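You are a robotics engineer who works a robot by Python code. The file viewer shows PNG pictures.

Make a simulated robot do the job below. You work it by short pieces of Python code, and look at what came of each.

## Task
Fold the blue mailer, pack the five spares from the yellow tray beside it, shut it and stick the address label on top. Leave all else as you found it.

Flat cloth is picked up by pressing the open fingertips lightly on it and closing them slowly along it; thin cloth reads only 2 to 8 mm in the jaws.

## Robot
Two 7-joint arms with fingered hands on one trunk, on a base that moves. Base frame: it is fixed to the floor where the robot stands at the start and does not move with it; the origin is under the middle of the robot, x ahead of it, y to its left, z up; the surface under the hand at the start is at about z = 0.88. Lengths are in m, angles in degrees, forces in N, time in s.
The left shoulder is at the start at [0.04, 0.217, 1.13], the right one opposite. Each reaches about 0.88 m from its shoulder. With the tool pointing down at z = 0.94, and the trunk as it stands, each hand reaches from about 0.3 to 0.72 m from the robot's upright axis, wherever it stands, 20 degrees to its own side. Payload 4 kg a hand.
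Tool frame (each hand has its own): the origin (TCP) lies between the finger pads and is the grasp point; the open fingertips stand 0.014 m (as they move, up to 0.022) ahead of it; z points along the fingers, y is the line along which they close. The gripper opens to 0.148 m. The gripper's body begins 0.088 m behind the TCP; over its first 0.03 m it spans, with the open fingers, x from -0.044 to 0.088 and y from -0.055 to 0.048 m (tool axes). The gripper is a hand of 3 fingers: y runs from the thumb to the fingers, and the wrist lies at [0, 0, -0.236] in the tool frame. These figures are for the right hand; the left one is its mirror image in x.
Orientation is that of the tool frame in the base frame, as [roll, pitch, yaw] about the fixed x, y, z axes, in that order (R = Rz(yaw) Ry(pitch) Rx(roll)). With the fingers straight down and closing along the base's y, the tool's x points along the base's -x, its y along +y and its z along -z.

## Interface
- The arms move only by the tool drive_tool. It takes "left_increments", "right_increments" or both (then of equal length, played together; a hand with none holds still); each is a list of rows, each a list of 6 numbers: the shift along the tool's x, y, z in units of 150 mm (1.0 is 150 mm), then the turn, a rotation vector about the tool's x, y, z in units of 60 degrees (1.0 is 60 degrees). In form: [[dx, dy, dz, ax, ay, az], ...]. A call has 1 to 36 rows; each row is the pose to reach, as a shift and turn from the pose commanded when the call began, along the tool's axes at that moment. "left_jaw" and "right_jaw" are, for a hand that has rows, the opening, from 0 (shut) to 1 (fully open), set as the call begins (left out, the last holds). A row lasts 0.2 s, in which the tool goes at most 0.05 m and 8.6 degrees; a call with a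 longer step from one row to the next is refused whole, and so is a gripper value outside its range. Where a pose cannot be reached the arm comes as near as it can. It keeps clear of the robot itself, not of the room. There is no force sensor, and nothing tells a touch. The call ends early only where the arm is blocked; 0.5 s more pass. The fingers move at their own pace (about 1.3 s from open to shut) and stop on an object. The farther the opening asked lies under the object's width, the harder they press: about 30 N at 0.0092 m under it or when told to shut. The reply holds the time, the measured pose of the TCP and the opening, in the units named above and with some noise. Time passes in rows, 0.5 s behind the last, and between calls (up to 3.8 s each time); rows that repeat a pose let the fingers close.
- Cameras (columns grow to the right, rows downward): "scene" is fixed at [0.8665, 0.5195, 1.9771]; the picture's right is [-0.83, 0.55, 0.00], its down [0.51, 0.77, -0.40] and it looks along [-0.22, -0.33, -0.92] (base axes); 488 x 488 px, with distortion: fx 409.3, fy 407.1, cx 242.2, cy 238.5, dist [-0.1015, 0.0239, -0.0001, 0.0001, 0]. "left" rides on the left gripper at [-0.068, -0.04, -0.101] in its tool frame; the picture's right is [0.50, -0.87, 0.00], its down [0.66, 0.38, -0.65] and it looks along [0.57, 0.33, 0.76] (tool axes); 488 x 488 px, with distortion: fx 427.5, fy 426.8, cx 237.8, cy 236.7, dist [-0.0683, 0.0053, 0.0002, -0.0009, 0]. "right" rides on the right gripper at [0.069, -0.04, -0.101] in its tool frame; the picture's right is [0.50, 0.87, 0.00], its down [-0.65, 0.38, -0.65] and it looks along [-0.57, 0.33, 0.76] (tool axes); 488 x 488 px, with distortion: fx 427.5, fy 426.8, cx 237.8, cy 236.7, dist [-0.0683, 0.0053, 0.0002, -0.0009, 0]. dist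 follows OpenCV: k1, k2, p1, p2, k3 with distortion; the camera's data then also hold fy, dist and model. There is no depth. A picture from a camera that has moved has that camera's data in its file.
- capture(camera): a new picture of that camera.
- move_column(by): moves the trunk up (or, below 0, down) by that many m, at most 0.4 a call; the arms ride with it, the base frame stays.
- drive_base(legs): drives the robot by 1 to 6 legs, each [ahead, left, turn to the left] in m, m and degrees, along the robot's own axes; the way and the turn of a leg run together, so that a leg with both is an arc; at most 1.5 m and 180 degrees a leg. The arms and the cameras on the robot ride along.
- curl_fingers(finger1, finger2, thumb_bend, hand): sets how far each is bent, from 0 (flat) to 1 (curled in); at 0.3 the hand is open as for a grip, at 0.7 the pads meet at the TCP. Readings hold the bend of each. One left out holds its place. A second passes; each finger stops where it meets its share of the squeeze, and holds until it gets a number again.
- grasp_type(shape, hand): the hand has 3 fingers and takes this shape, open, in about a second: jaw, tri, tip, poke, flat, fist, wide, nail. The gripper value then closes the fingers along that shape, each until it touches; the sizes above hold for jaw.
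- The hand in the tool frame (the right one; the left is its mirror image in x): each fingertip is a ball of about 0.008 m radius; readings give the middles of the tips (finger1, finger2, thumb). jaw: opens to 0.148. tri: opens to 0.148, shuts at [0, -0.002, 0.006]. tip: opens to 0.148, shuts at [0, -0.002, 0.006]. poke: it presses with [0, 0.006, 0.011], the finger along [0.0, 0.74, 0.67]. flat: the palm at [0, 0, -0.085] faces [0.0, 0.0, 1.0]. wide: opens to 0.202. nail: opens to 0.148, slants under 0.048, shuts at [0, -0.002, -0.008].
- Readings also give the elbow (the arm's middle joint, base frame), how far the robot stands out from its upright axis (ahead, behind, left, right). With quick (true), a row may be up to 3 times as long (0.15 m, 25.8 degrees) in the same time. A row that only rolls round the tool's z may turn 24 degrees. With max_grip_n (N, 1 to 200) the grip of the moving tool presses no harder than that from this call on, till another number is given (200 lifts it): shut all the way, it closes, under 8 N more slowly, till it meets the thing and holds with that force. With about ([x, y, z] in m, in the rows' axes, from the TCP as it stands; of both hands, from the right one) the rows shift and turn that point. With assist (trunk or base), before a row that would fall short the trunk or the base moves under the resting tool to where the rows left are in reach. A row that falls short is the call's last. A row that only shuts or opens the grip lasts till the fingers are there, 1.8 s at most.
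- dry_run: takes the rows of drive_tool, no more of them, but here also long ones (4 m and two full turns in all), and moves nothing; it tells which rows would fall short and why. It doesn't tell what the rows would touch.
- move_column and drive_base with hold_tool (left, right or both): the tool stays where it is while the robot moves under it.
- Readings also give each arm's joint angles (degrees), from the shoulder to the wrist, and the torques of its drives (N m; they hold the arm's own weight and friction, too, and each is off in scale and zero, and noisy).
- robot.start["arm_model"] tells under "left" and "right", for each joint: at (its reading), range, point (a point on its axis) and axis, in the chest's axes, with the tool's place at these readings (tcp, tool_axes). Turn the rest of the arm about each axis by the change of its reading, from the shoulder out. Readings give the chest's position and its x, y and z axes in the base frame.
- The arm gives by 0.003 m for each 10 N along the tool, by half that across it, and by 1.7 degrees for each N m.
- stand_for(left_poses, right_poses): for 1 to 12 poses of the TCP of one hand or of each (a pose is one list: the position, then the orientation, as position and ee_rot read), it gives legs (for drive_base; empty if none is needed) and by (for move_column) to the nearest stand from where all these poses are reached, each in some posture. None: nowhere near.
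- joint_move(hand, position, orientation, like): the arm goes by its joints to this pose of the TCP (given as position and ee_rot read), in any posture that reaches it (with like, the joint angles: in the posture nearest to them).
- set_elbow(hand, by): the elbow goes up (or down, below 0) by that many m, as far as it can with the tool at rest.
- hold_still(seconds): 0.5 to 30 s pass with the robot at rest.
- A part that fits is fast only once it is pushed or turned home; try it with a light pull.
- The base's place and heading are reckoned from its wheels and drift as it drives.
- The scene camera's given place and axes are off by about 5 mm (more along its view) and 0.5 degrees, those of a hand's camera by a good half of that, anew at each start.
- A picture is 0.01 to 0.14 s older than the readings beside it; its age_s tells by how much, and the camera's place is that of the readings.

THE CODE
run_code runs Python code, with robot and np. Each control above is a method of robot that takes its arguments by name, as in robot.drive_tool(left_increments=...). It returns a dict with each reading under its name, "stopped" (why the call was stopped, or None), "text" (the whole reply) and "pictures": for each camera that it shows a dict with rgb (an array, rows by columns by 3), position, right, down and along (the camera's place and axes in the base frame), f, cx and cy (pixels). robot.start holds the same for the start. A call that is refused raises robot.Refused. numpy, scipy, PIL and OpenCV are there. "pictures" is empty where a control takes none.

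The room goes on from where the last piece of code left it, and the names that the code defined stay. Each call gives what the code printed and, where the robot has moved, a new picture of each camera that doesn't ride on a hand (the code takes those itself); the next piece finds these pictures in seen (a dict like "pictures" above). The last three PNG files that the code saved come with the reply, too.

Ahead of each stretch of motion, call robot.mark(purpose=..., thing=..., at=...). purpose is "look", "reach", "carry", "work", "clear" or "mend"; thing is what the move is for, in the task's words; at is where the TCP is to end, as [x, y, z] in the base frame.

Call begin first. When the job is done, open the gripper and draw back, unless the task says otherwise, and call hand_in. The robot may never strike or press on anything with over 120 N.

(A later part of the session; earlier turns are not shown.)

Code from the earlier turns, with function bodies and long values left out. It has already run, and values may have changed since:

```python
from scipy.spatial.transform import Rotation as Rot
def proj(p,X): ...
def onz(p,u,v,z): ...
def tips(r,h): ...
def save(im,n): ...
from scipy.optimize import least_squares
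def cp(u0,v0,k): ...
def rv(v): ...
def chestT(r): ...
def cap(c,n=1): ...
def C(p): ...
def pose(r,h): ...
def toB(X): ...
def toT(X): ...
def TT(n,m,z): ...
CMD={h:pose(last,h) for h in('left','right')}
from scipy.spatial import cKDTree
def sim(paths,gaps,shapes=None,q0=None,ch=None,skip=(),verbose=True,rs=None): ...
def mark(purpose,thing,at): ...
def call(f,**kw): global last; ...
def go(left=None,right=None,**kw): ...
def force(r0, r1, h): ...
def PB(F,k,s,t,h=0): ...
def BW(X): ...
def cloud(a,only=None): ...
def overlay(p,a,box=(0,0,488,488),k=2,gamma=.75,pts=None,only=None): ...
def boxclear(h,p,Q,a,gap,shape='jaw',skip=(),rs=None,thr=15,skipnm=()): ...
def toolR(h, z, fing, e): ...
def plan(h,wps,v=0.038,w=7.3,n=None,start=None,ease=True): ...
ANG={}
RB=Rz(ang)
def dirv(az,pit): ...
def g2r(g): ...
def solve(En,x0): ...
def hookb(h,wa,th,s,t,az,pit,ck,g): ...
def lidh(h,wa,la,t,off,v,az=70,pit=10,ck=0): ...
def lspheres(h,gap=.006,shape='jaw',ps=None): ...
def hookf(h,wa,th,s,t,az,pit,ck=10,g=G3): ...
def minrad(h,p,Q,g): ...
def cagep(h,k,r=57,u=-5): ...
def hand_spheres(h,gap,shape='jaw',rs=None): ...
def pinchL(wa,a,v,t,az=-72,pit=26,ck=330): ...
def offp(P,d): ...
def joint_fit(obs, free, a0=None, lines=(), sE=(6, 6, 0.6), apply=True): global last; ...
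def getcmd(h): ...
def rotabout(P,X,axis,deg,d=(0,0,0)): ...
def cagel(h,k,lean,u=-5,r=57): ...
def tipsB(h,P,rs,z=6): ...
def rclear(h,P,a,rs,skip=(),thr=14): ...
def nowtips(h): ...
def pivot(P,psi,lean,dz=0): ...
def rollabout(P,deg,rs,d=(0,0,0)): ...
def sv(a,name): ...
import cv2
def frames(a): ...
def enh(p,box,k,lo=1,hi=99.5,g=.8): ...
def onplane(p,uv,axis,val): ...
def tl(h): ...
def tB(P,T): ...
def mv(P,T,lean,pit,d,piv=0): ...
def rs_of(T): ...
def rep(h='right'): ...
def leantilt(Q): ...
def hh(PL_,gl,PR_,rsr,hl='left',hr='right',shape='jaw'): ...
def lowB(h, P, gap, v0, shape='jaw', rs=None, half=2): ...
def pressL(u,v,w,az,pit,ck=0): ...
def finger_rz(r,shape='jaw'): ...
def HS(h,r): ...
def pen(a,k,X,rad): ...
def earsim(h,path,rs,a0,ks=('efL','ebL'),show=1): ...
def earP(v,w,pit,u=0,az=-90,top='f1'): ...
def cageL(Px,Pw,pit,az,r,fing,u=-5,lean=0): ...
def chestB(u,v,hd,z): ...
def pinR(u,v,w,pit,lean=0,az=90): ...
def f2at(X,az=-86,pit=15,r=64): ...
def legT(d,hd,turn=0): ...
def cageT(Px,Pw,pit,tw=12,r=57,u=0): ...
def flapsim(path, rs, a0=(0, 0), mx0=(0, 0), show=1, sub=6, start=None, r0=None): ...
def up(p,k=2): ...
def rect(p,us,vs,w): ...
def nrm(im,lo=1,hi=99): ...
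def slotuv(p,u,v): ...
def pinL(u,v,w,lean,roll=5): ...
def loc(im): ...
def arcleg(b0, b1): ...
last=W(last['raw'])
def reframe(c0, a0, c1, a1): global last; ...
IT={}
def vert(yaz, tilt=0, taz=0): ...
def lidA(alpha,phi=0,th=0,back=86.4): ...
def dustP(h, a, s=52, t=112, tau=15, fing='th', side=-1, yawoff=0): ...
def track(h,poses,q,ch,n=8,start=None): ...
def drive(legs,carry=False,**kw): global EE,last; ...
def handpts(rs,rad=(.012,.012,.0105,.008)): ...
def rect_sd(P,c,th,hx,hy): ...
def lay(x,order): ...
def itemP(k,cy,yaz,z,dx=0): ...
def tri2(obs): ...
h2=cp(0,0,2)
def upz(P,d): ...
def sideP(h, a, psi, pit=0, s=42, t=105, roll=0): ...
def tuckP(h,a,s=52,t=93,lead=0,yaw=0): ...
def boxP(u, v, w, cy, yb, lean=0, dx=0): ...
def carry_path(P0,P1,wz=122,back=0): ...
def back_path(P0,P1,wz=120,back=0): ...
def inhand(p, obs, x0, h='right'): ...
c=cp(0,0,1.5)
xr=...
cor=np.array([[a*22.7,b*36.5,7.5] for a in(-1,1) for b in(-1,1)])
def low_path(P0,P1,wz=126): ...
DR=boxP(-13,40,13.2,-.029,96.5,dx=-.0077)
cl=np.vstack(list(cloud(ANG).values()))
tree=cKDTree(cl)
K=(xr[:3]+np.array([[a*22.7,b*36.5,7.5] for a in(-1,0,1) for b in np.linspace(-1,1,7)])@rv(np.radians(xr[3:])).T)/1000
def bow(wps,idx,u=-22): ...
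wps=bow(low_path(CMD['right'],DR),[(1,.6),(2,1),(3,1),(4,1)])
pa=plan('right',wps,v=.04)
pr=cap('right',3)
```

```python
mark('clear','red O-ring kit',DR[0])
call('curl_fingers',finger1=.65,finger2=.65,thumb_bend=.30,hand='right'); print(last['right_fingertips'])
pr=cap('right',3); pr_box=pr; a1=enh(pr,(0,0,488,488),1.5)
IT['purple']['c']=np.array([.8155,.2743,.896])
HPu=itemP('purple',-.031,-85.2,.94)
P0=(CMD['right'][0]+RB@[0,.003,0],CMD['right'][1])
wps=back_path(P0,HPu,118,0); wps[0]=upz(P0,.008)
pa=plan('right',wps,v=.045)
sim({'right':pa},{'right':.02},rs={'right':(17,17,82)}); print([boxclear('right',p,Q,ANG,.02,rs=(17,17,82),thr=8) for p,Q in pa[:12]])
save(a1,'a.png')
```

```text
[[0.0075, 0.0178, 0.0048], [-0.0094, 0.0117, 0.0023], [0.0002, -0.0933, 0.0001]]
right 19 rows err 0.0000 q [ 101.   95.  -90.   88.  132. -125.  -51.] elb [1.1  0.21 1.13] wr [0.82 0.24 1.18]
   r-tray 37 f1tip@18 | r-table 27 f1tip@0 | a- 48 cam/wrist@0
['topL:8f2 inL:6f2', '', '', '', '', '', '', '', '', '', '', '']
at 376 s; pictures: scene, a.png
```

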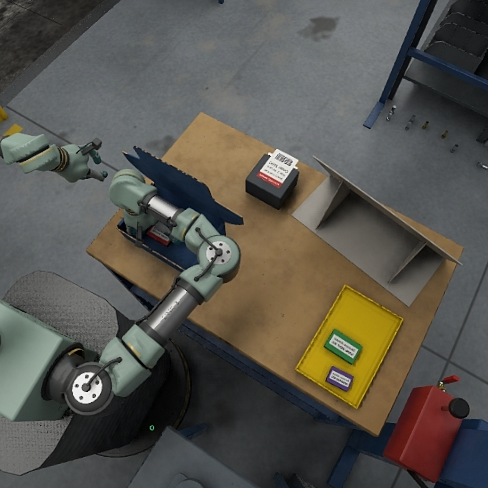

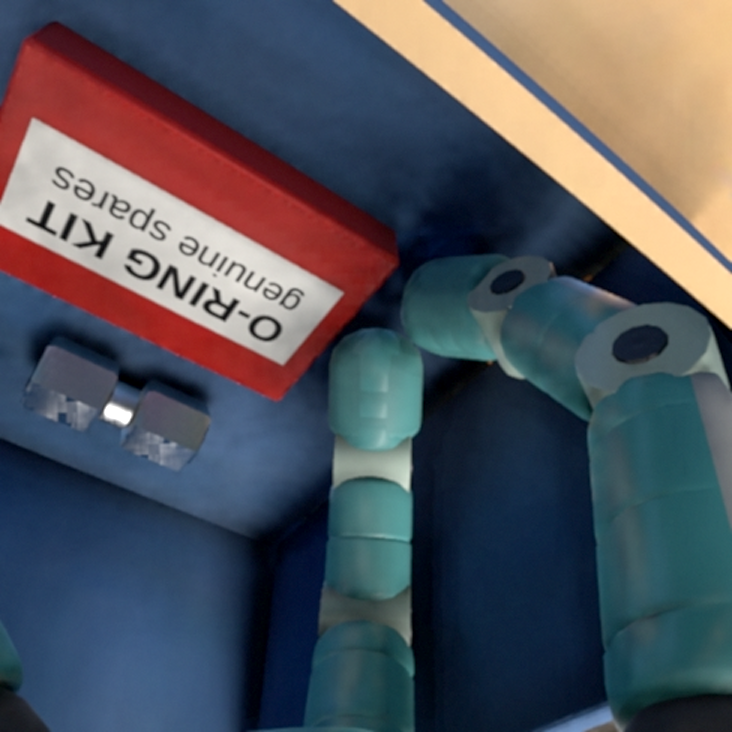

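```python
print(np.round((nowtips('right')-CMD['right'][0])@CMD['right'][1]*1000,1))
c=cp(0,0,1.5); X=np.array([onplane(C(pr_box),c(*uv),2,15.5) for uv in [(399,264),(278,401),(26,42)]]); print(X.round(1),((X[1]+X[2])/2).round(1)); REDB=(X[1]+X[2])/2; d=X[0]-X[2]; REDA=np.degrees(np.arctan2(d[1],d[0])); print(REDA)
print(last['right_bend'])
```

```text
[[  7.5  18.4   5.3]
 [ -8.2  13.5   3.3]
 [  0.4 -92.6   0.3]]
[[-40.8  71.4  15.5]
 [  5.4  72.2  15.5]
 [-39.   -1.9  15.5]] [-16.8  35.1  15.5]
91.34883304987208
[0.66, 0.68, 0.33]
at 376 s; pictures: scene
```

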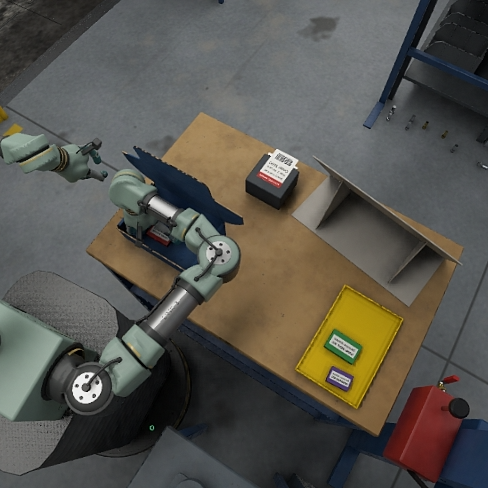

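```python
P0=CMD['right']; wps=back_path(P0,HPu,118,0); wps[0]=(P0[0]+RB@[0,-.002,.02],P0[1]); wps[1]=(wps[1][0]+RB@[0,-.006,0],P0[1])
pa=plan('right',wps,v=.045)
mark('reach','purple washer kit in the yellow tray',itemP('purple',-.031,-85.2,.899)[0])
go(right=pa); print(last['right_fingertips'],last['right_bend'])
pr=cap('right',5); save(enh(pr,(0,0,488,488),2),'a.png')
```

```text
right B [-112.5 -554.2   58.5] err [-0.1 -3.3  0.6] ang 0.2 gap 0.082 q [  94.   95.  -84.   88.  133. -124.  -52.] elbT [1.1  0.21 1.13]
[[0.0152, 0.0089, 0.0054], [-0.0139, 0.0092, 0.0065], [0.0002, -0.0866, 0.0043]] [0.65, 0.65, 0.32]
at 381 s; pictures: scene, a.png
```

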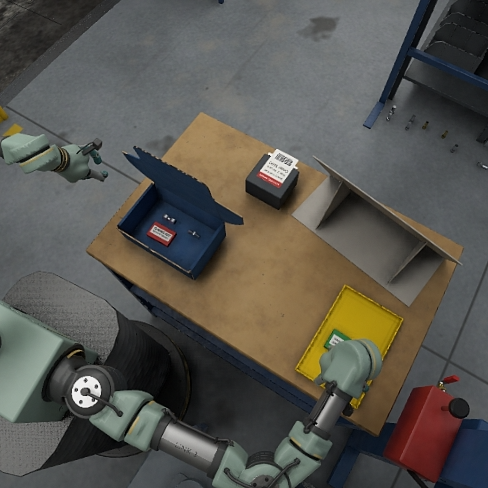

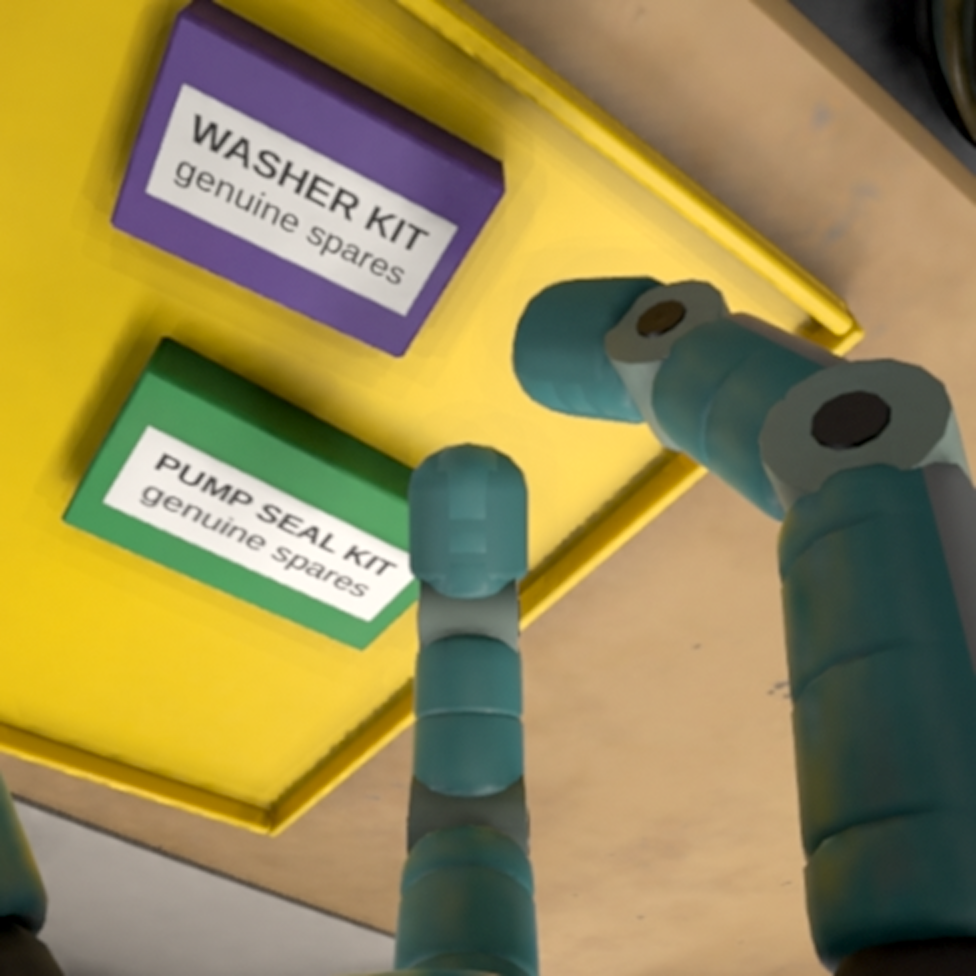

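```python
q=C(pr); pr_pu=pr
def edge_h(top_uv,bot_uv,zb=.8853):
    b=onz(q,*bot_uv,zb); zs=np.arange(.89,.91,.0002); return zs[np.argmin([np.linalg.norm(proj(q,[b[0],b[1],z])-top_uv) for z in zs])]
zp=edge_h(h2(505,193),h2(502,163)); zg=edge_h(h2(152,358),h2(165,337)); print(zp,zg)
for k,z,uvs in (('purple',zp,[(505,193),(402,357),(110,222),(178,17)]),('green',.900,[(362,649),(62,519),(152,358)])):
    X=np.array([toT(onz(q,*h2(*uv),z)) for uv in uvs]); print(k,X.round(4).tolist(),[round(float(np.linalg.norm(X[i+1]-X[i])),4) for i in range(len(X)-1)])
    cc=(X[0]+X[2])/2; d=X[2]-X[1] if k=='purple' else X[1]-X[0]; print(cc.round(4),np.degrees(np.arctan2(d[1],d[0]))); IT[k]['c']=cc; IT[k]['az']=np.degrees(np.arctan2(d[1],d[0]))
print('rim',[toT(onz(q,*h2(*uv),.896)).round(4)[:2].tolist() for uv in [(866,333),(420,0),(275,836)]])
```

```text
0.899399999999999 0.8939999999999996
purple [[0.8395, 0.2487, 0.8994], [0.8002, 0.2457, 0.8994], [0.7953, 0.3044, 0.8994], [0.8344, 0.3075, 0.8994]] [0.0395, 0.0589, 0.0392]
[0.8174 0.2766 0.8994] 94.70698305633591
green [[0.714, 0.206, 0.9], [0.7165, 0.2889, 0.9], [0.7721, 0.2873, 0.9]] [0.083, 0.0556]
[0.743  0.2466 0.9   ] 88.27054180327195
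rim [[0.8567, 0.1703], [0.8567, 0.2773], [0.592, 0.1747]]
at 381 s; pictures: none, as the robot has not moved
```

```python
IT['purple']['c']=np.array([.8168,.2764,.899])
GP=itemP('purple',-.0312,-85.3,.8995); GP=(GP[0]-(pose(last,'right')[0]-CMD['right'][0])*[.7,.7,0],GP[1]); r0=last
go(right=plan('right',[upz(GP,.018),GP],v=.02),max_grip_n=10); Tp=toT(tips(last,'right')); print(Tp.round(4),force(r0,last,'right'))
if Tp[:2,2].max()<.896:
    call('curl_fingers',thumb_bend=.5,hand='right'); print(last['right_fingertips'],last['right_bend'])
pr=cap('right',2); save(enh(pr,(0,0,488,488),2),'a.png')
```

```text
right B [-112.9 -551.7   17.3] err [ 0.7 -1.3 -0.1] ang 0.2 gap 0.0813 q [  91.   96.  -89.   89.  126. -112.  -58.] elbT [1.1  0.21 1.13]
[[0.8339 0.2373 0.8934]
 [0.8055 0.234  0.8929]
 [0.8117 0.3306 0.8951]] [ 1.2 -0.1 -1.5]
[[0.0145, 0.0094, 0.0056], [-0.0144, 0.0104, 0.0061], [0.0002, -0.0628, 0.0099]] [0.64, 0.65, 0.49]
at 384 s; pictures: scene, a.png
```

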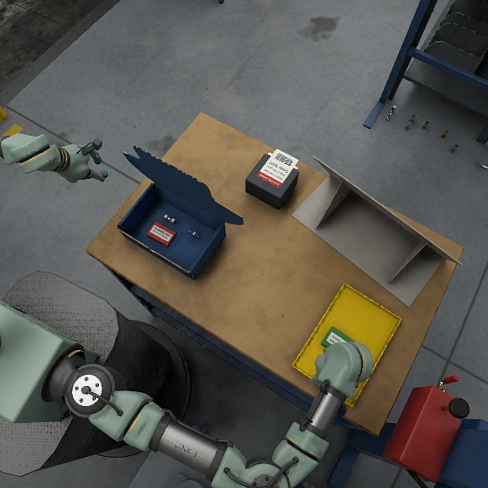

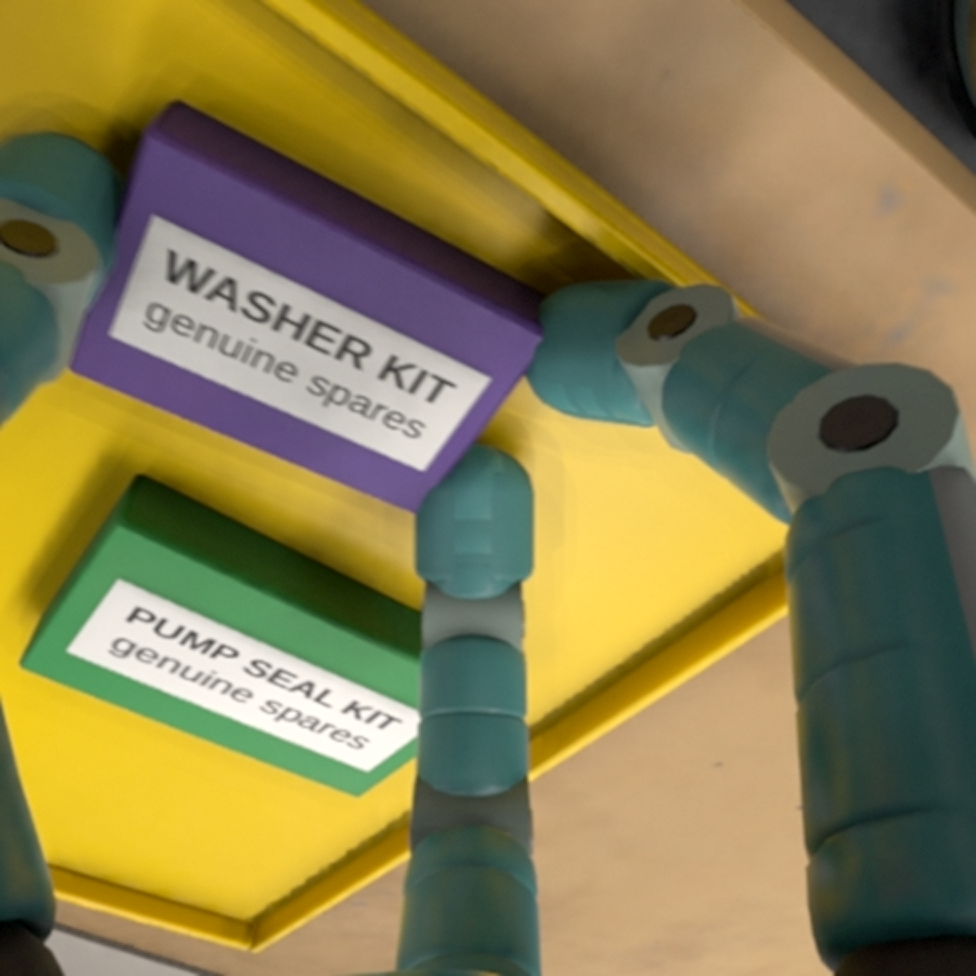

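```python
DP=boxP(REDB[0],REDB[1]+1,24.5,-.028,91)
mark('carry','purple washer kit into the blue mailer',DP[0])
go(right=plan('right',[upz(CMD['right'],.03)],n=3)); print(last['right_fingertips'],last['right_bend'])
pr=cap('right',3); save(enh(pr,(0,0,488,488),2),'a.png')
```

```text
right B [-113.3 -550.6   48.1] err [ 0.3 -0.3  0.7] ang 0.2 gap 0.058 q [  92.   96.  -84.   89.  131. -120.  -53.] elbT [1.1  0.21 1.13]
[[0.0149, 0.0107, 0.0073], [-0.0144, 0.0104, 0.0061], [0.0003, -0.061, 0.0093]] [0.64, 0.64, 0.49]
at 385 s; pictures: scene, a.png
```

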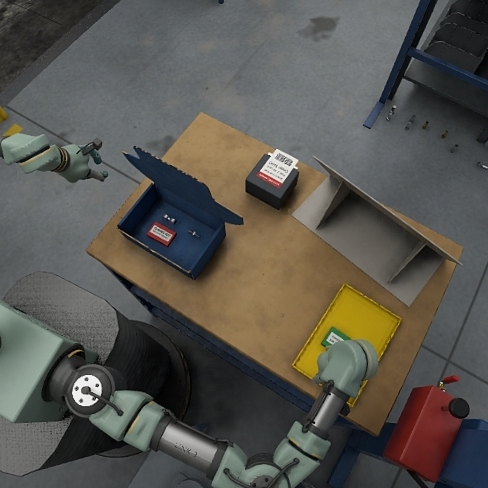

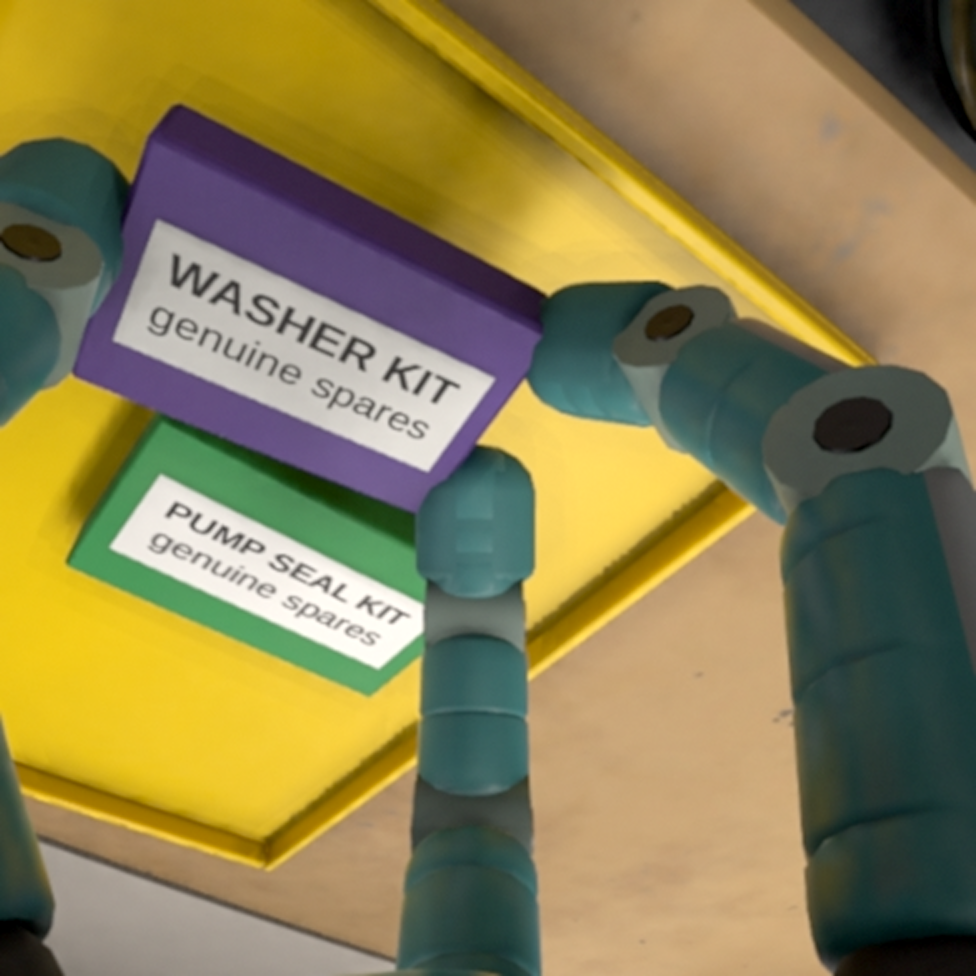

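```python
xp=inhand(pr,[((19.7,29.5,-6.5),h2(541,336)),((19.7,-29.5,-6.5),h2(147,130)),((-19.7,-29.5,-6.5),h2(74,373)),((19.7,-29.5,6.5),h2(178,103))],[0,-26,10,0,0,0])
DP=boxP(REDB[0],REDB[1]-4,15.5+xp[2]+6.5-6+.5,xp[1]/1000,91+xp[5],dx=xp[0]/1000)
wps=bow(low_path(CMD['right'],DP),[(2,1),(3,1),(4,1)])
pa=plan('right',wps,v=.04); sim({'right':pa},{'right':.02},rs={'right':(18,18,62)})
K=(xp[:3]+np.array([[a*20,b*29.5,6.5] for a in(-1,0,1) for b in np.linspace(-1,1,7)])@rv(np.radians(xp[3:])).T)/1000
print([boxclear('right',p,Q,ANG,.02,rs=(18,18,62),thr=10) for p,Q in pa[-16:]],[round(tree.query(p+K@Q.T)[0].min()*1000) for p,Q in pa],boxclear('right',*DP,ANG,.02,rs=(26,26,72)))
r0=last; go(right=pa); print(last['right_fingertips'])
pr=cap('right',3); save(overlay(pr,ANG,only=('base','back','inL','inR','front')),'a.png')
```

```text
in hand [ -1.4 -24.4  11.4  -3.3  -3.5  -0.9] res 2.3
right 21 rows err 0.0000 q [  95.   21.  -92.  102.  129. -108.   31.] elb [ 0.78 -0.09  1.15] wr [ 0.74 -0.36  1.15]
   r-tray 36 f1tip@0 | r-table 22 f1tip@20 | a- 59 cam/wrist@19
['', '', '', '', '', '', '', '', '', '', '', '', '', '', '', ''] [395, 363, 331, 300, 264, 229, 195, 164, 133, 102, 74, 46, 25, 23, 21, 47, 49, 49, 47, 28, 14] front:11f1
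right B [-19.3  56.1  33.4] err [-1.   0.5 -0.5] ang 0.3 gap 0.058 q [  94.   22.  -91.  103.  128. -108.   32.] elbT [ 0.78 -0.09  1.16]
[[0.0149, 0.0107, 0.0073], [-0.0144, 0.0104, 0.0061], [0.0003, -0.061, 0.0093]]
at 390 s; pictures: scene, a.png
```

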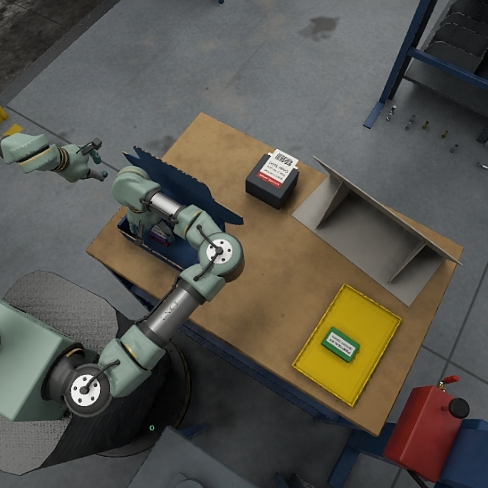

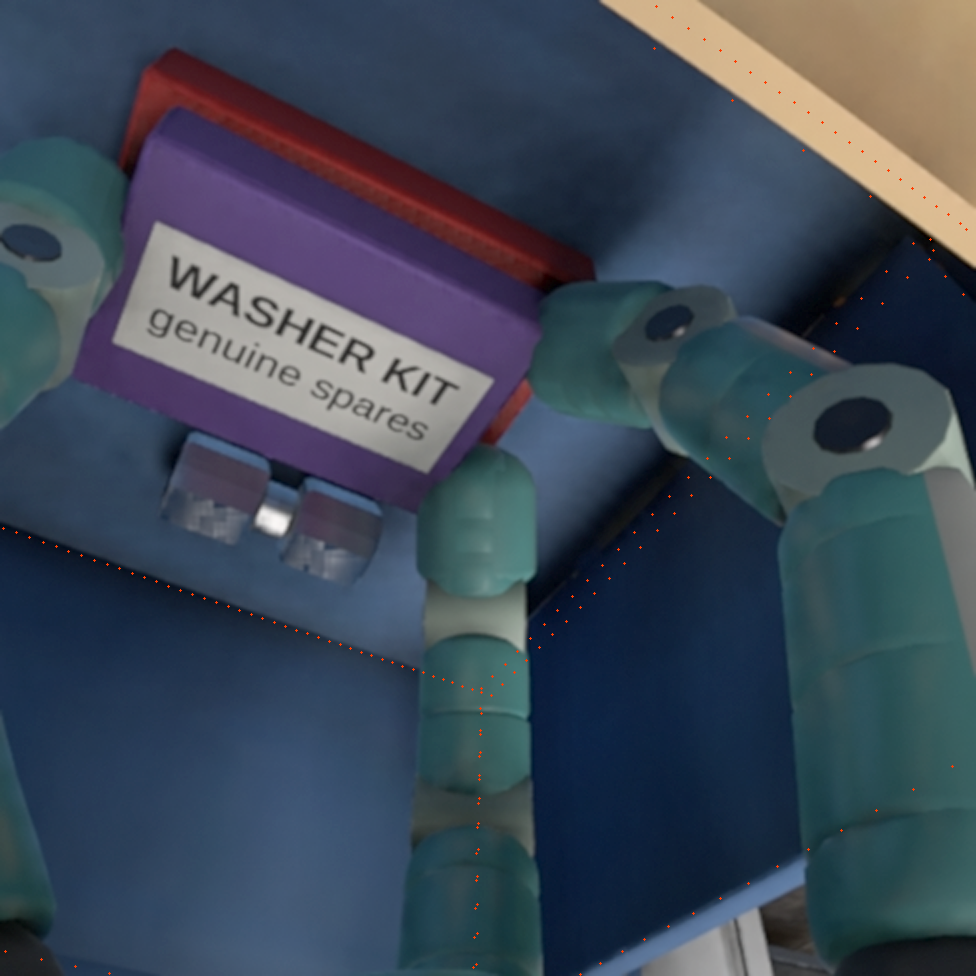

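```python
mark('clear','purple washer kit',DP[0])
call('curl_fingers',finger1=.60,finger2=.60,thumb_bend=.37,hand='right'); print(last['right_fingertips'])
ps=cap('scene',4); im=ps['rgb'].astype(float); m=(im[...,1]-im[...,0]>20); m[:300]=0; m[400:]=0; m[:,:300]=0; m[:,400:]=0
yy,xx=np.nonzero(m); X=np.array([toT(onz(C(ps),u,v,.899))[:2] for u,v in zip(xx,yy)]); R_=cv2.minAreaRect((X*1000).astype(np.float32)); print(R_)
IT['green']['c']=np.array([R_[0][0]/1000,R_[0][1]/1000,.9])
HG=itemP('green',-.026,178.3,.94)
P0=CMD['right']; wps=back_path(P0,HG,118,0)
pa=plan('right',wps,v=.045); sim({'right':pa},{'right':.02},rs={'right':(26,26,72)}); print([boxclear('right',p,Q,ANG,.02,rs=(26,26,72),thr=8) for p,Q in pa[:12]])
mark('reach','green pump seal kit in the yellow tray',itemP('green',-.026,178.3,.9)[0])
go(right=pa); print(last['right_fingertips'],last['right_bend'])
pr=cap('right',5); save(enh(pr,(0,0,488,488),2),'a.png')
```

```text
[[0.0231, 0.0137, 0.0058], [-0.0226, 0.0133, 0.006], [-0.0005, -0.0725, 0.0063]]
((741.603515625, 235.69654846191406), (84.44046783447266, 55.21467208862305), 86.63717651367188)
right 19 rows err 0.0000 q [ 103.   78.  -98.   67.  130. -117.   37.] elb [0.99 0.18 1.15] wr [0.72 0.24 1.18]
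   r-tray 50 f1tip@18 | r-table 42 f1tip@0 | a- 60 cam/wrist@0
['', '', '', '', '', '', '', '', '', '', '', '']
right B [ -11.4 -545.1   58.1] err [-1.6  0.5  0.2] ang 0.3 gap 0.0746 q [ 107.   79. -102.   68.  130. -117.   37.] elbT [1.   0.19 1.15]
[[0.0231, 0.0137, 0.0058], [-0.0226, 0.0133, 0.006], [-0.0005, -0.0725, 0.0063]] [0.6, 0.6, 0.38]
at 397 s; pictures: scene, a.png
```

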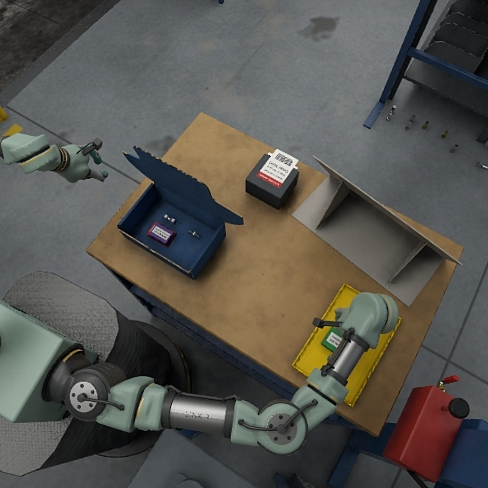

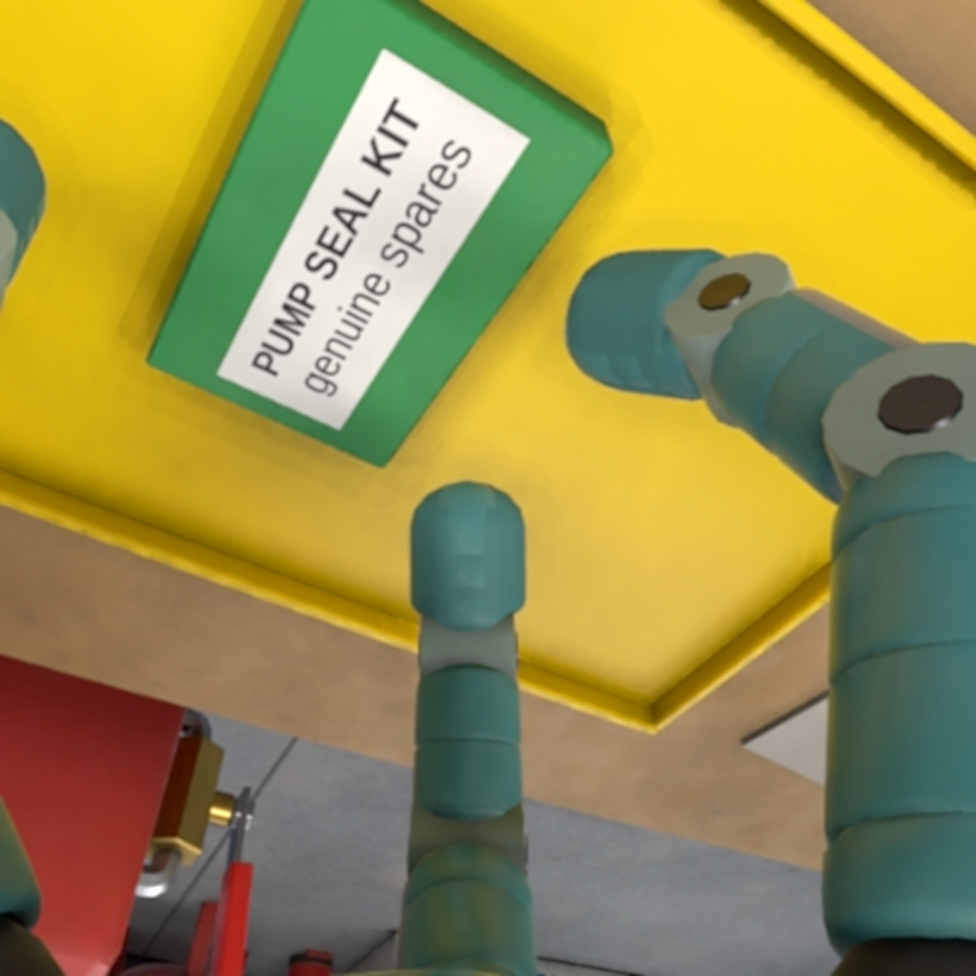

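```python
q=C(pr); X=np.array([toT(onz(q,*h2(*uv),.9005)) for uv in [(613,153),(384,467),(148,362)]]); d=X[1]-X[0]; az=np.degrees(np.arctan2(d[1],d[0])); cc=(X[0]+X[2])/2
print(X.round(4).tolist(),cc.round(4),az,np.linalg.norm(d),np.linalg.norm(X[2]-X[1]))
Q=vert(az+90,2.5,az-90); GG=(TT(cc[0],cc[1],.8960)-Q@[0,-.0255,.006],Q); r0=last
go(right=plan('right',[upz(GG,.018),GG],v=.02)); Tp=toT(tips(last,'right')); print(Tp.round(4),force(r0,last,'right'))
if Tp[:2,2].max()<.8965:
    call('curl_fingers',thumb_bend=.525,hand='right'); print(last['right_fingertips'],last['right_bend'])
pr=cap('right',2); a1=enh(pr,(0,0,488,488),1.5)
ft=np.array(last['right_fingertips']); g=(ft[0,1]+ft[1,1])/2-ft[2,1]-.016; print('gap',g)
if .049<g<.0555:
    mark('carry','green pump seal kit into the blue mailer',BW([0,-50,18]))
    go(right=plan('right',[upz(CMD['right'],.03)],n=3)); print(last['right_fingertips'])
pr=cap('right',3); save(np.hstack([a1,enh(pr,(0,0,488,488),1.5)]),'a.png')
```

```text
[[0.7081, 0.1979, 0.9005], [0.7138, 0.2791, 0.9005], [0.7667, 0.2759, 0.9005]] [0.7374 0.2369 0.9005] 86.00738700701471 0.08148517471411022 0.05299071042452918
right B [  -6.3 -548.8   20.1] err [-0.4 -1.   1.3] ang 0.3 gap 0.0746 q [ 100.   76. -103.   64.  129. -111.   34.] elbT [0.98 0.18 1.14]
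[[0.6971 0.2175 0.8959]
 [0.7006 0.2631 0.8957]
 [0.7846 0.2353 0.8988]] [0.3 0.4 0.2]
[[0.0229, 0.0168, 0.0051], [-0.0228, 0.0161, 0.0056], [0.0, -0.0502, 0.0076]] [0.59, 0.59, 0.51]
gap 0.05065
right B [  -7.6 -547.4   49. ] err [-1.6  0.3  0.2] ang 0.4 gap 0.0547 q [ 104.   76. -102.   63.  131. -117.   37.] elbT [0.98 0.18 1.15]
[[0.0229, 0.0168, 0.0051], [-0.0228, 0.0161, 0.0056], [0.0, -0.0502, 0.0076]]
at 401 s; pictures: scene, a.png
```

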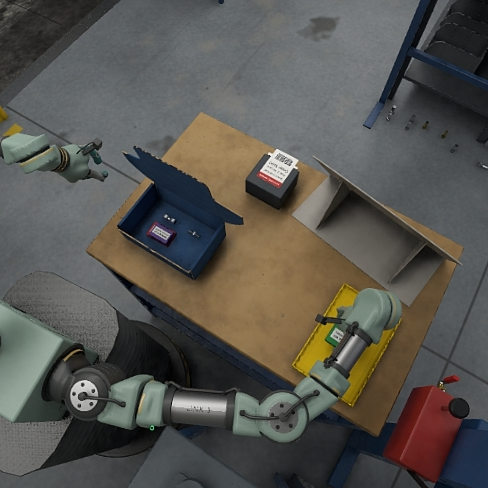

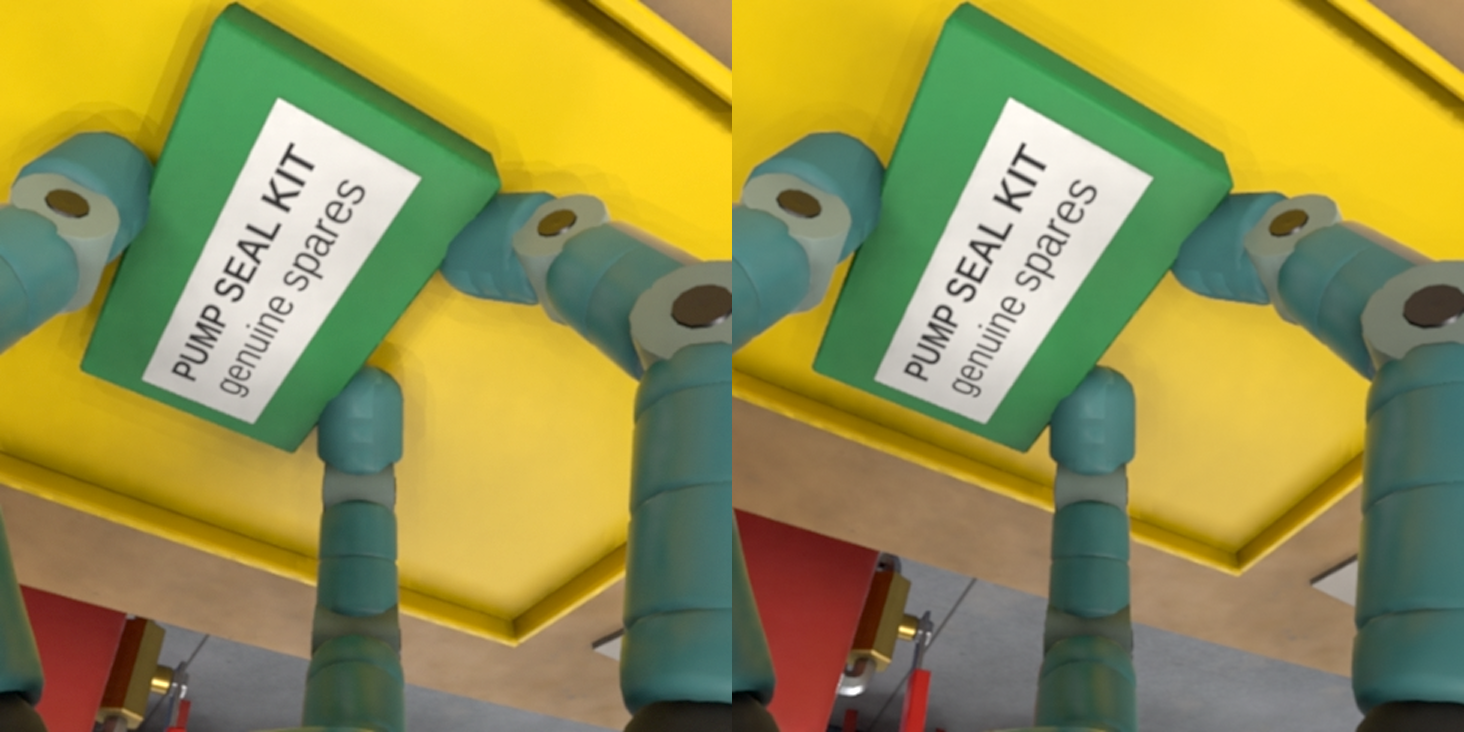

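```python
c=cp(0,0,1.5)
xg=inhand(pr,[((41.3,27,-7.5),c(500,185)),((-41.3,27,-7.5),c(293,453)),((-41.3,-27,-7.5),c(80,370)),((41.3,-27,-7.5),c(215,20)),((41.3,27,7.5),c(492,155)),((41.3,-27,7.5),c(234,2))],[0,-17,10,0,0,0])
K=(xg[:3]+np.array([[a*41.3,b*27,7.5] for a in np.linspace(-1,1,7) for b in(-1,0,1)])@rv(np.radians(xg[3:])).T)/1000
DG=boxP(-23,-51,12,xg[1]/1000,xg[5],lean=-1,dx=xg[0]/1000); low=toB(DG[0]+K@DG[1].T)[:,2]; print(low.min(),low.max()); DG=upz(DG,(1.2-low.min())/1000)
wps=bow(low_path(CMD['right'],DG,128),[(2,1),(3,1),(4,1),(5,.8)],u=-22); wps[6]=(wps[6][0]+RB@[-.005,0,0],wps[6][1])
pa=plan('right',wps,v=.04); sim({'right':pa},{'right':.02},rs={'right':(28,28,50)})
print([boxclear('right',p,Q,ANG,.02,rs=(28,28,50),thr=10) for p,Q in pa[-14:]],[round(tree.query(p+K@Q.T)[0].min()*1000) for p,Q in pa],boxclear('right',*DG,ANG,.02,rs=(30,30,60)))
print([toB(p).round().tolist() for p,Q in pa[-10:]])
```

```text
in hand [  0.3 -15.3   9.   -2.6   0.1  -0.1] res 1.4
0.7237984798207364 2.331667639328572
right 18 rows err 0.0000 q [  98.   37. -100.  108.  126. -101.  108.] elb [0.81 0.01 1.17] wr [ 0.72 -0.26  1.14]
   r-tray 38 f1tip@1 | r-table 6 f1tip@17
['', '', '', '', '', '', '', '', '', '', '', 'front:4th tuck:4wrist', 'front:4th tuck:3wrist inR:8f2', 'base:4f2tip front:6th lid:8wrist tuck:3wrist inR:7f2'] [331, 297, 264, 232, 200, 170, 143, 118, 86, 56, 31, 26, 28, 23, 21, 23, 16, 3] base:4f1tip front:1th lid:8wrist tuck:3wrist ebR:12f2 inR:7f2
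[[-15.0, -253.0, 104.0], [-20.0, -219.0, 118.0], [-22.0, -185.0, 125.0], [-23.0, -150.0, 128.0], [-22.0, -114.0, 130.0], [-22.0, -78.0, 126.0], [-20.0, -53.0, 100.0], [-16.0, -51.0, 66.0], [-10.0, -51.0, 32.0], [-8.0, -51.0, 18.0]]
at 401 s; pictures: none, as the robot has not moved
```

```python
wps=bow(low_path(CMD['right'],DG,128),[(2,1),(3,1),(4,1),(5,.8)],u=-18); wps[6]=(wps[6][0]+RB@[-.003,0,0],wps[6][1])
pa=plan('right',wps,v=.037)
r0=last; go(right=pa); print(last['right_fingertips'])
pr=cap('right',3); save(overlay(pr,ANG,only=('base','back','inL','inR','front')),'a.png')
```

```text
right B [ -8.  -50.2  19.3] err [-0.4  1.1  1.1] ang 0.2 gap 0.0545 q [ 103.   36. -107.  109.  126.  -94.  105.] elbT [0.81 0.   1.19]
[[0.0229, 0.0168, 0.0051], [-0.0212, 0.016, 0.0058], [0.0, -0.0502, 0.0076]]
at 405 s; pictures: scene, a.png
```

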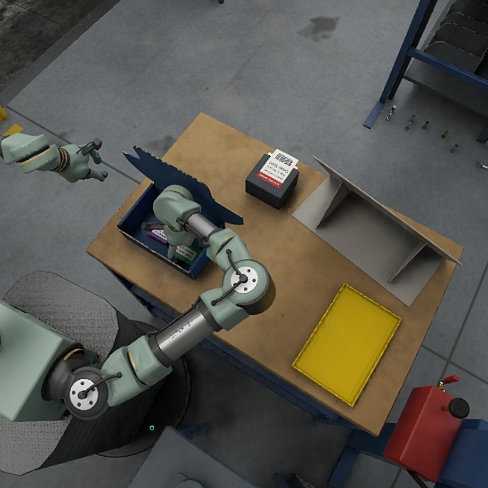

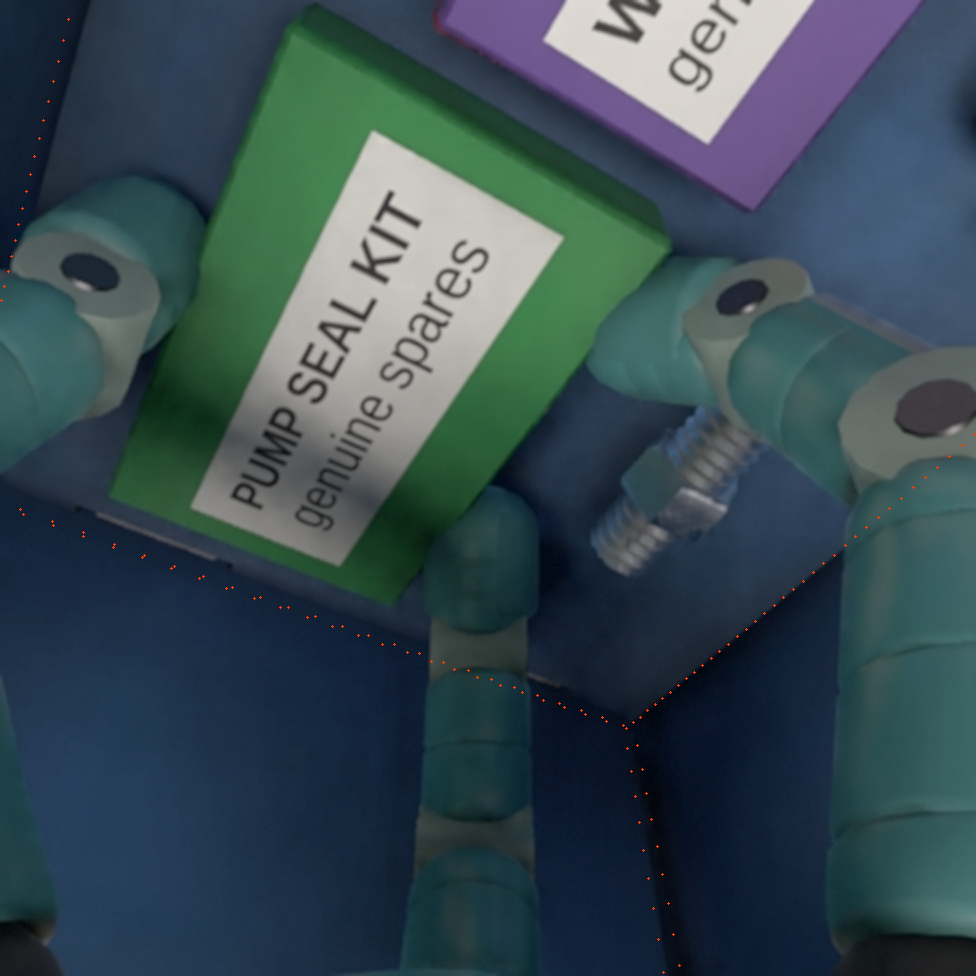

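```python
mark('clear','green pump seal kit',CMD['right'][0]+[0,0,.2])
call('curl_fingers',finger1=.58,finger2=.58,thumb_bend=.47,hand='right'); print(last['right_fingertips'])
pr=cap('right',3); save(overlay(pr,ANG,only=('base','back','inL','inR','front')),'a.png')
def dP(h,al,ph,alh,phh,tau,s=52,t=108,th=58,rs=None):
    k='dustL' if h=='left' else 'dustR'; o,e1,e2,n=frames(lidA(alh,phh))[k]
    z=-e2*np.cos(np.radians(tau))-e1*np.sin(np.radians(tau)); Q=toolR(h,z,'th',n)
    return BW(PB(frames(lidA(al,ph)),k,s,t,-.8))-Q@[0,-.002,.006],Q
def tP(al,th,pit,s=57,v=0,yaw=0,h='right'):
    z=dirv(yaw,pit); Q=toolR(h,z,'th',dirv(yaw,pit+90))
    return BW(PB(frames(lidA(al,0,th)),'tuck',s,v,-.8))-Q@[0,-.002,.006],Q
KD=[(82,0,82,0),(81,22,81,32),(80,48,80,52),(78,100,78,70),(62,100,72,68),(46,100,66,66)]
ch0=chestT(last)
for tau in (35,45,55):
    print('tau',tau)
    for k in KD:
        P=dP('right',*k,tau); z=RB.T@P[1][:,2]; print('  ',k,'pitch %.0f yaw %.0f'%(np.degrees(np.arcsin(-z[2])),np.degrees(np.arctan2(z[1],z[0]))),boxclear('right',*P,lidA(k[0],k[1],58),.003,rs=(8,8,9),thr=15))
```

```text
[[0.0272, 0.0177, 0.0064], [-0.0259, 0.0173, 0.0066], [0.0001, -0.0523, 0.0069]]
tau 35
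   (82, 0, 82, 0) pitch 54 yaw 79 dustR:-2f1tip
   (81, 22, 81, 32) pitch 50 yaw 49 dustR:-4f2
   (80, 48, 80, 52) pitch 47 yaw 31 dustR:-3f2tip
   (78, 100, 78, 70) pitch 44 yaw 16 tuck:10f1 dustR:-6f1tip
   (62, 100, 72, 68) pitch 38 yaw 16 tuck:8f1 dustR:-7f1tip
   (46, 100, 66, 66) pitch 32 yaw 16 lid:15f1 tuck:7f1 dustR:-7f1tip
tau 45
   (82, 0, 82, 0) pitch 44 yaw 82 dustR:-3f2tip
   (81, 22, 81, 32) pitch 40 yaw 51 dustR:-4f2
   (80, 48, 80, 52) pitch 37 yaw 33 dustR:-3f2tip
   (78, 100, 78, 70) pitch 34 yaw 17 dustR:-6f1tip
   (62, 100, 72, 68) pitch 28 yaw 17 tuck:14f1 dustR:-6f1tip
   (46, 100, 66, 66) pitch 23 yaw 18 tuck:12f1 dustR:-7f1tip
tau 55
   (82, 0, 82, 0) pitch 35 yaw 84 dustR:-3f1tip
   (81, 22, 81, 32) pitch 30 yaw 53 dustR:-4f2
   (80, 48, 80, 52) pitch 27 yaw 34 dustR:-3f2tip
   (78, 100, 78, 70) pitch 24 yaw 18 dustR:-5f1tip
   (62, 100, 72, 68) pitch 18 yaw 19 dustR:-6f1tip
   (46, 100, 66, 66) pitch 13 yaw 20 dustR:-6f1tip
at 407 s; pictures: scene, a.png
```

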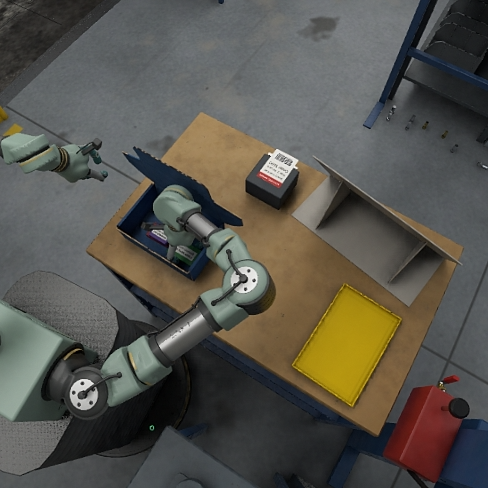

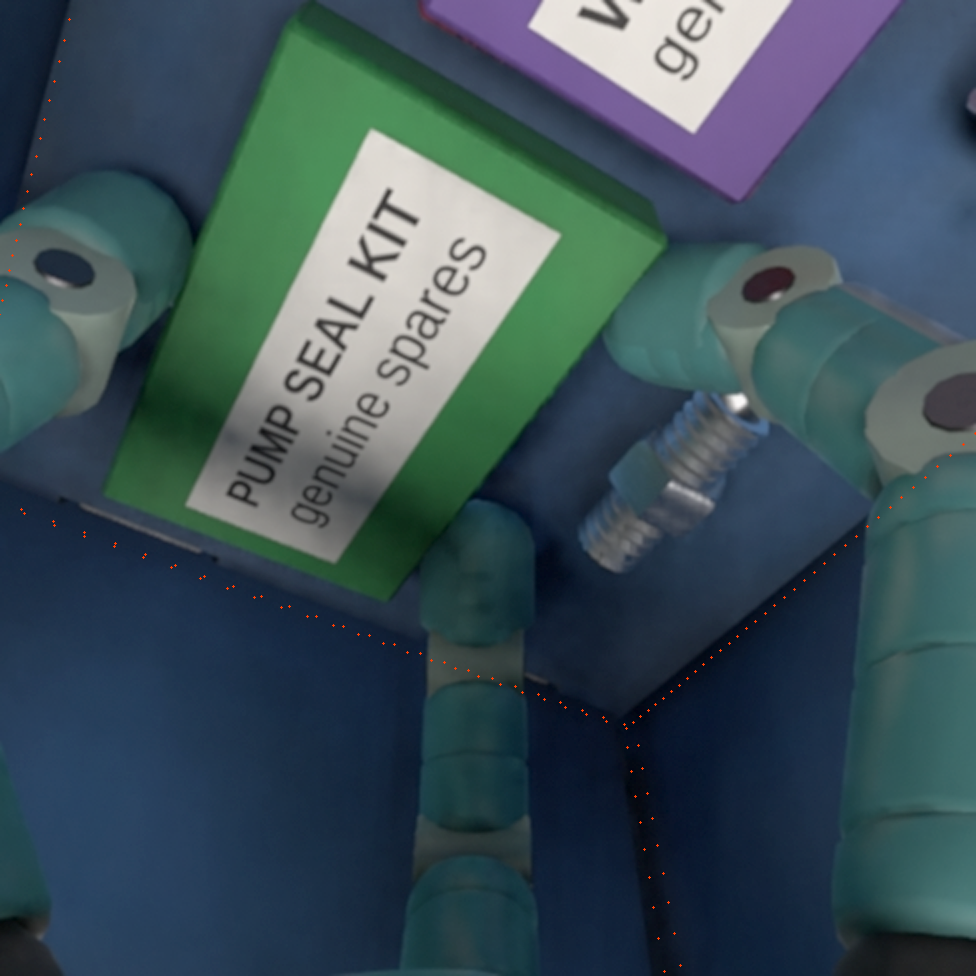

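```python
print(np.round((nowtips('right')-CMD['right'][0])@CMD['right'][1]*1000,1),last['right_bend'])
for dz in (.1,.2):
  ch=(ch0[0]+[0,0,dz],ch0[1]); print('trunk',dz)
  for h in ('left','right'):
    st=upz(CMD[h],dz); seq=[]
    if h=='right': seq=[upz(tP(82,0,75,v=-40),.05),tP(82,0,75,v=-40),tP(80,45,28,v=-40),tP(78,110,12,v=-40),upz(dP(h,*KD[0],35),.1)]
    seq+=[dP(h,*k,35) for k in KD]
    o=track(h,[st]+seq,np.array(last[h+'_joint angles']),ch,n=14)
    for q,e,P_ in o[1:]: print('  ',h,f'{e*1000:.0f} {q.round().astype(int).tolist()} elb {toB(P_[3]).round()}')
```

```text
[[ 27.8  16.2   6. ]
 [-25.4  16.9   6. ]
 [  0.6 -53.7   7.2]] [0.57, 0.57, 0.47]
trunk 0.1
   left 0 [93, 32, -87, 85, -90, 77, -161] elb [-167.  483.  362.]
   left 0 [91, 39, -87, 111, -119, 65, -98] elb [-194.  519.  353.]
   left 0 [91, 37, -89, 124, -146, 77, -62] elb [-182.  505.  354.]
   left 0 [106, 21, -109, 129, -160, 86, -21] elb [-143.  417.  435.]
   left 34 [126, 6, -134, 133, -160, 68, 13] elb [-157.  360.  517.]
   left 62 [134, -17, -143, 132, -160, 66, 36] elb [-194.  183.  566.]
   right 0 [123, 31, -98, 93, 142, -113, 103] elb [-132. -283.  523.]
   right 0 [117, 33, -97, 98, 135, -109, 106] elb [-120. -292.  491.]
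   right 29 [122, 29, -114, 140, 89, -115, 159] elb [-119. -269.  510.]
   right 50 [53, 27, -77, 140, 45, -160, 141] elb [-137. -258.  146.]
   right 54 [111, 59, -96, 86, 153, -92, 59] elb [-196. -428.  419.]
   right 0 [89, 62, -80, 92, 139, -86, 56] elb [-196. -438.  346.]
   right 0 [82, 72, -75, 117, 108, -67, 99] elb [-250. -473.  334.]
   right 0 [77, 72, -72, 133, 85, -73, 141] elb [-252. -474.  324.]
   right 27 [34, 35, -13, 140, 93, -136, 168] elb [-211. -334.  112.]
   right 47 [43, 52, -38, 140, 76, -108, 168] elb [-215. -407.  188.]
   right 62 [49, 65, -66, 140, 41, -74, 168] elb [-250. -455.  238.]
trunk 0.2
   left 0 [83, 32, -90, 84, -91, 67, -162] elb [-168.  482.  409.]
   left 0 [78, 39, -88, 110, -129, 58, -96] elb [-199.  517.  385.]
   left 0 [76, 36, -89, 122, -160, 74, -62] elb [-191.  502.  369.]
   left 32 [116, 4, -139, 122, -160, 61, 15] elb [-136.  319.  589.]
   left 60 [119, -10, -143, 123, -160, 65, 24] elb [-139.  236.  596.]
   left 88 [115, -17, -143, 122, -160, 75, 24] elb [-139.  190.  572.]
   right 0 [113, 34, -98, 103, 127, -104, 107] elb [-111. -298.  565.]
   right 0 [106, 35, -97, 106, 120, -102, 109] elb [-101. -302.  527.]
   right 27 [87, 31, -102, 140, 81, -145, 168] elb [ -82. -278.  421.]
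   right 28 [62, 34, -107, 139, 39, -154, 163] elb [-130. -299.  285.]
   right 25 [101, 62, -98, 92, 143, -78, 49] elb [-199. -438.  478.]
   right 0 [77, 62, -82, 91, 132, -73, 45] elb [-199. -437.  406.]
   right 0 [67, 71, -76, 116, 93, -53, 94] elb [-254. -471.  395.]
   right 0 [54, 70, -66, 130, 65, -64, 140] elb [-262. -470.  369.]
   right 1 [29, 47, -37, 140, 61, -108, 168] elb [-250. -389.  229.]
   right 16 [28, 55, -51, 140, 39, -89, 168] elb [-272. -421.  251.]
   right 16 [18, 56, -54, 140, 17, -80, 168] elb [-309. -428.  236.]
at 407 s; pictures: scene
```

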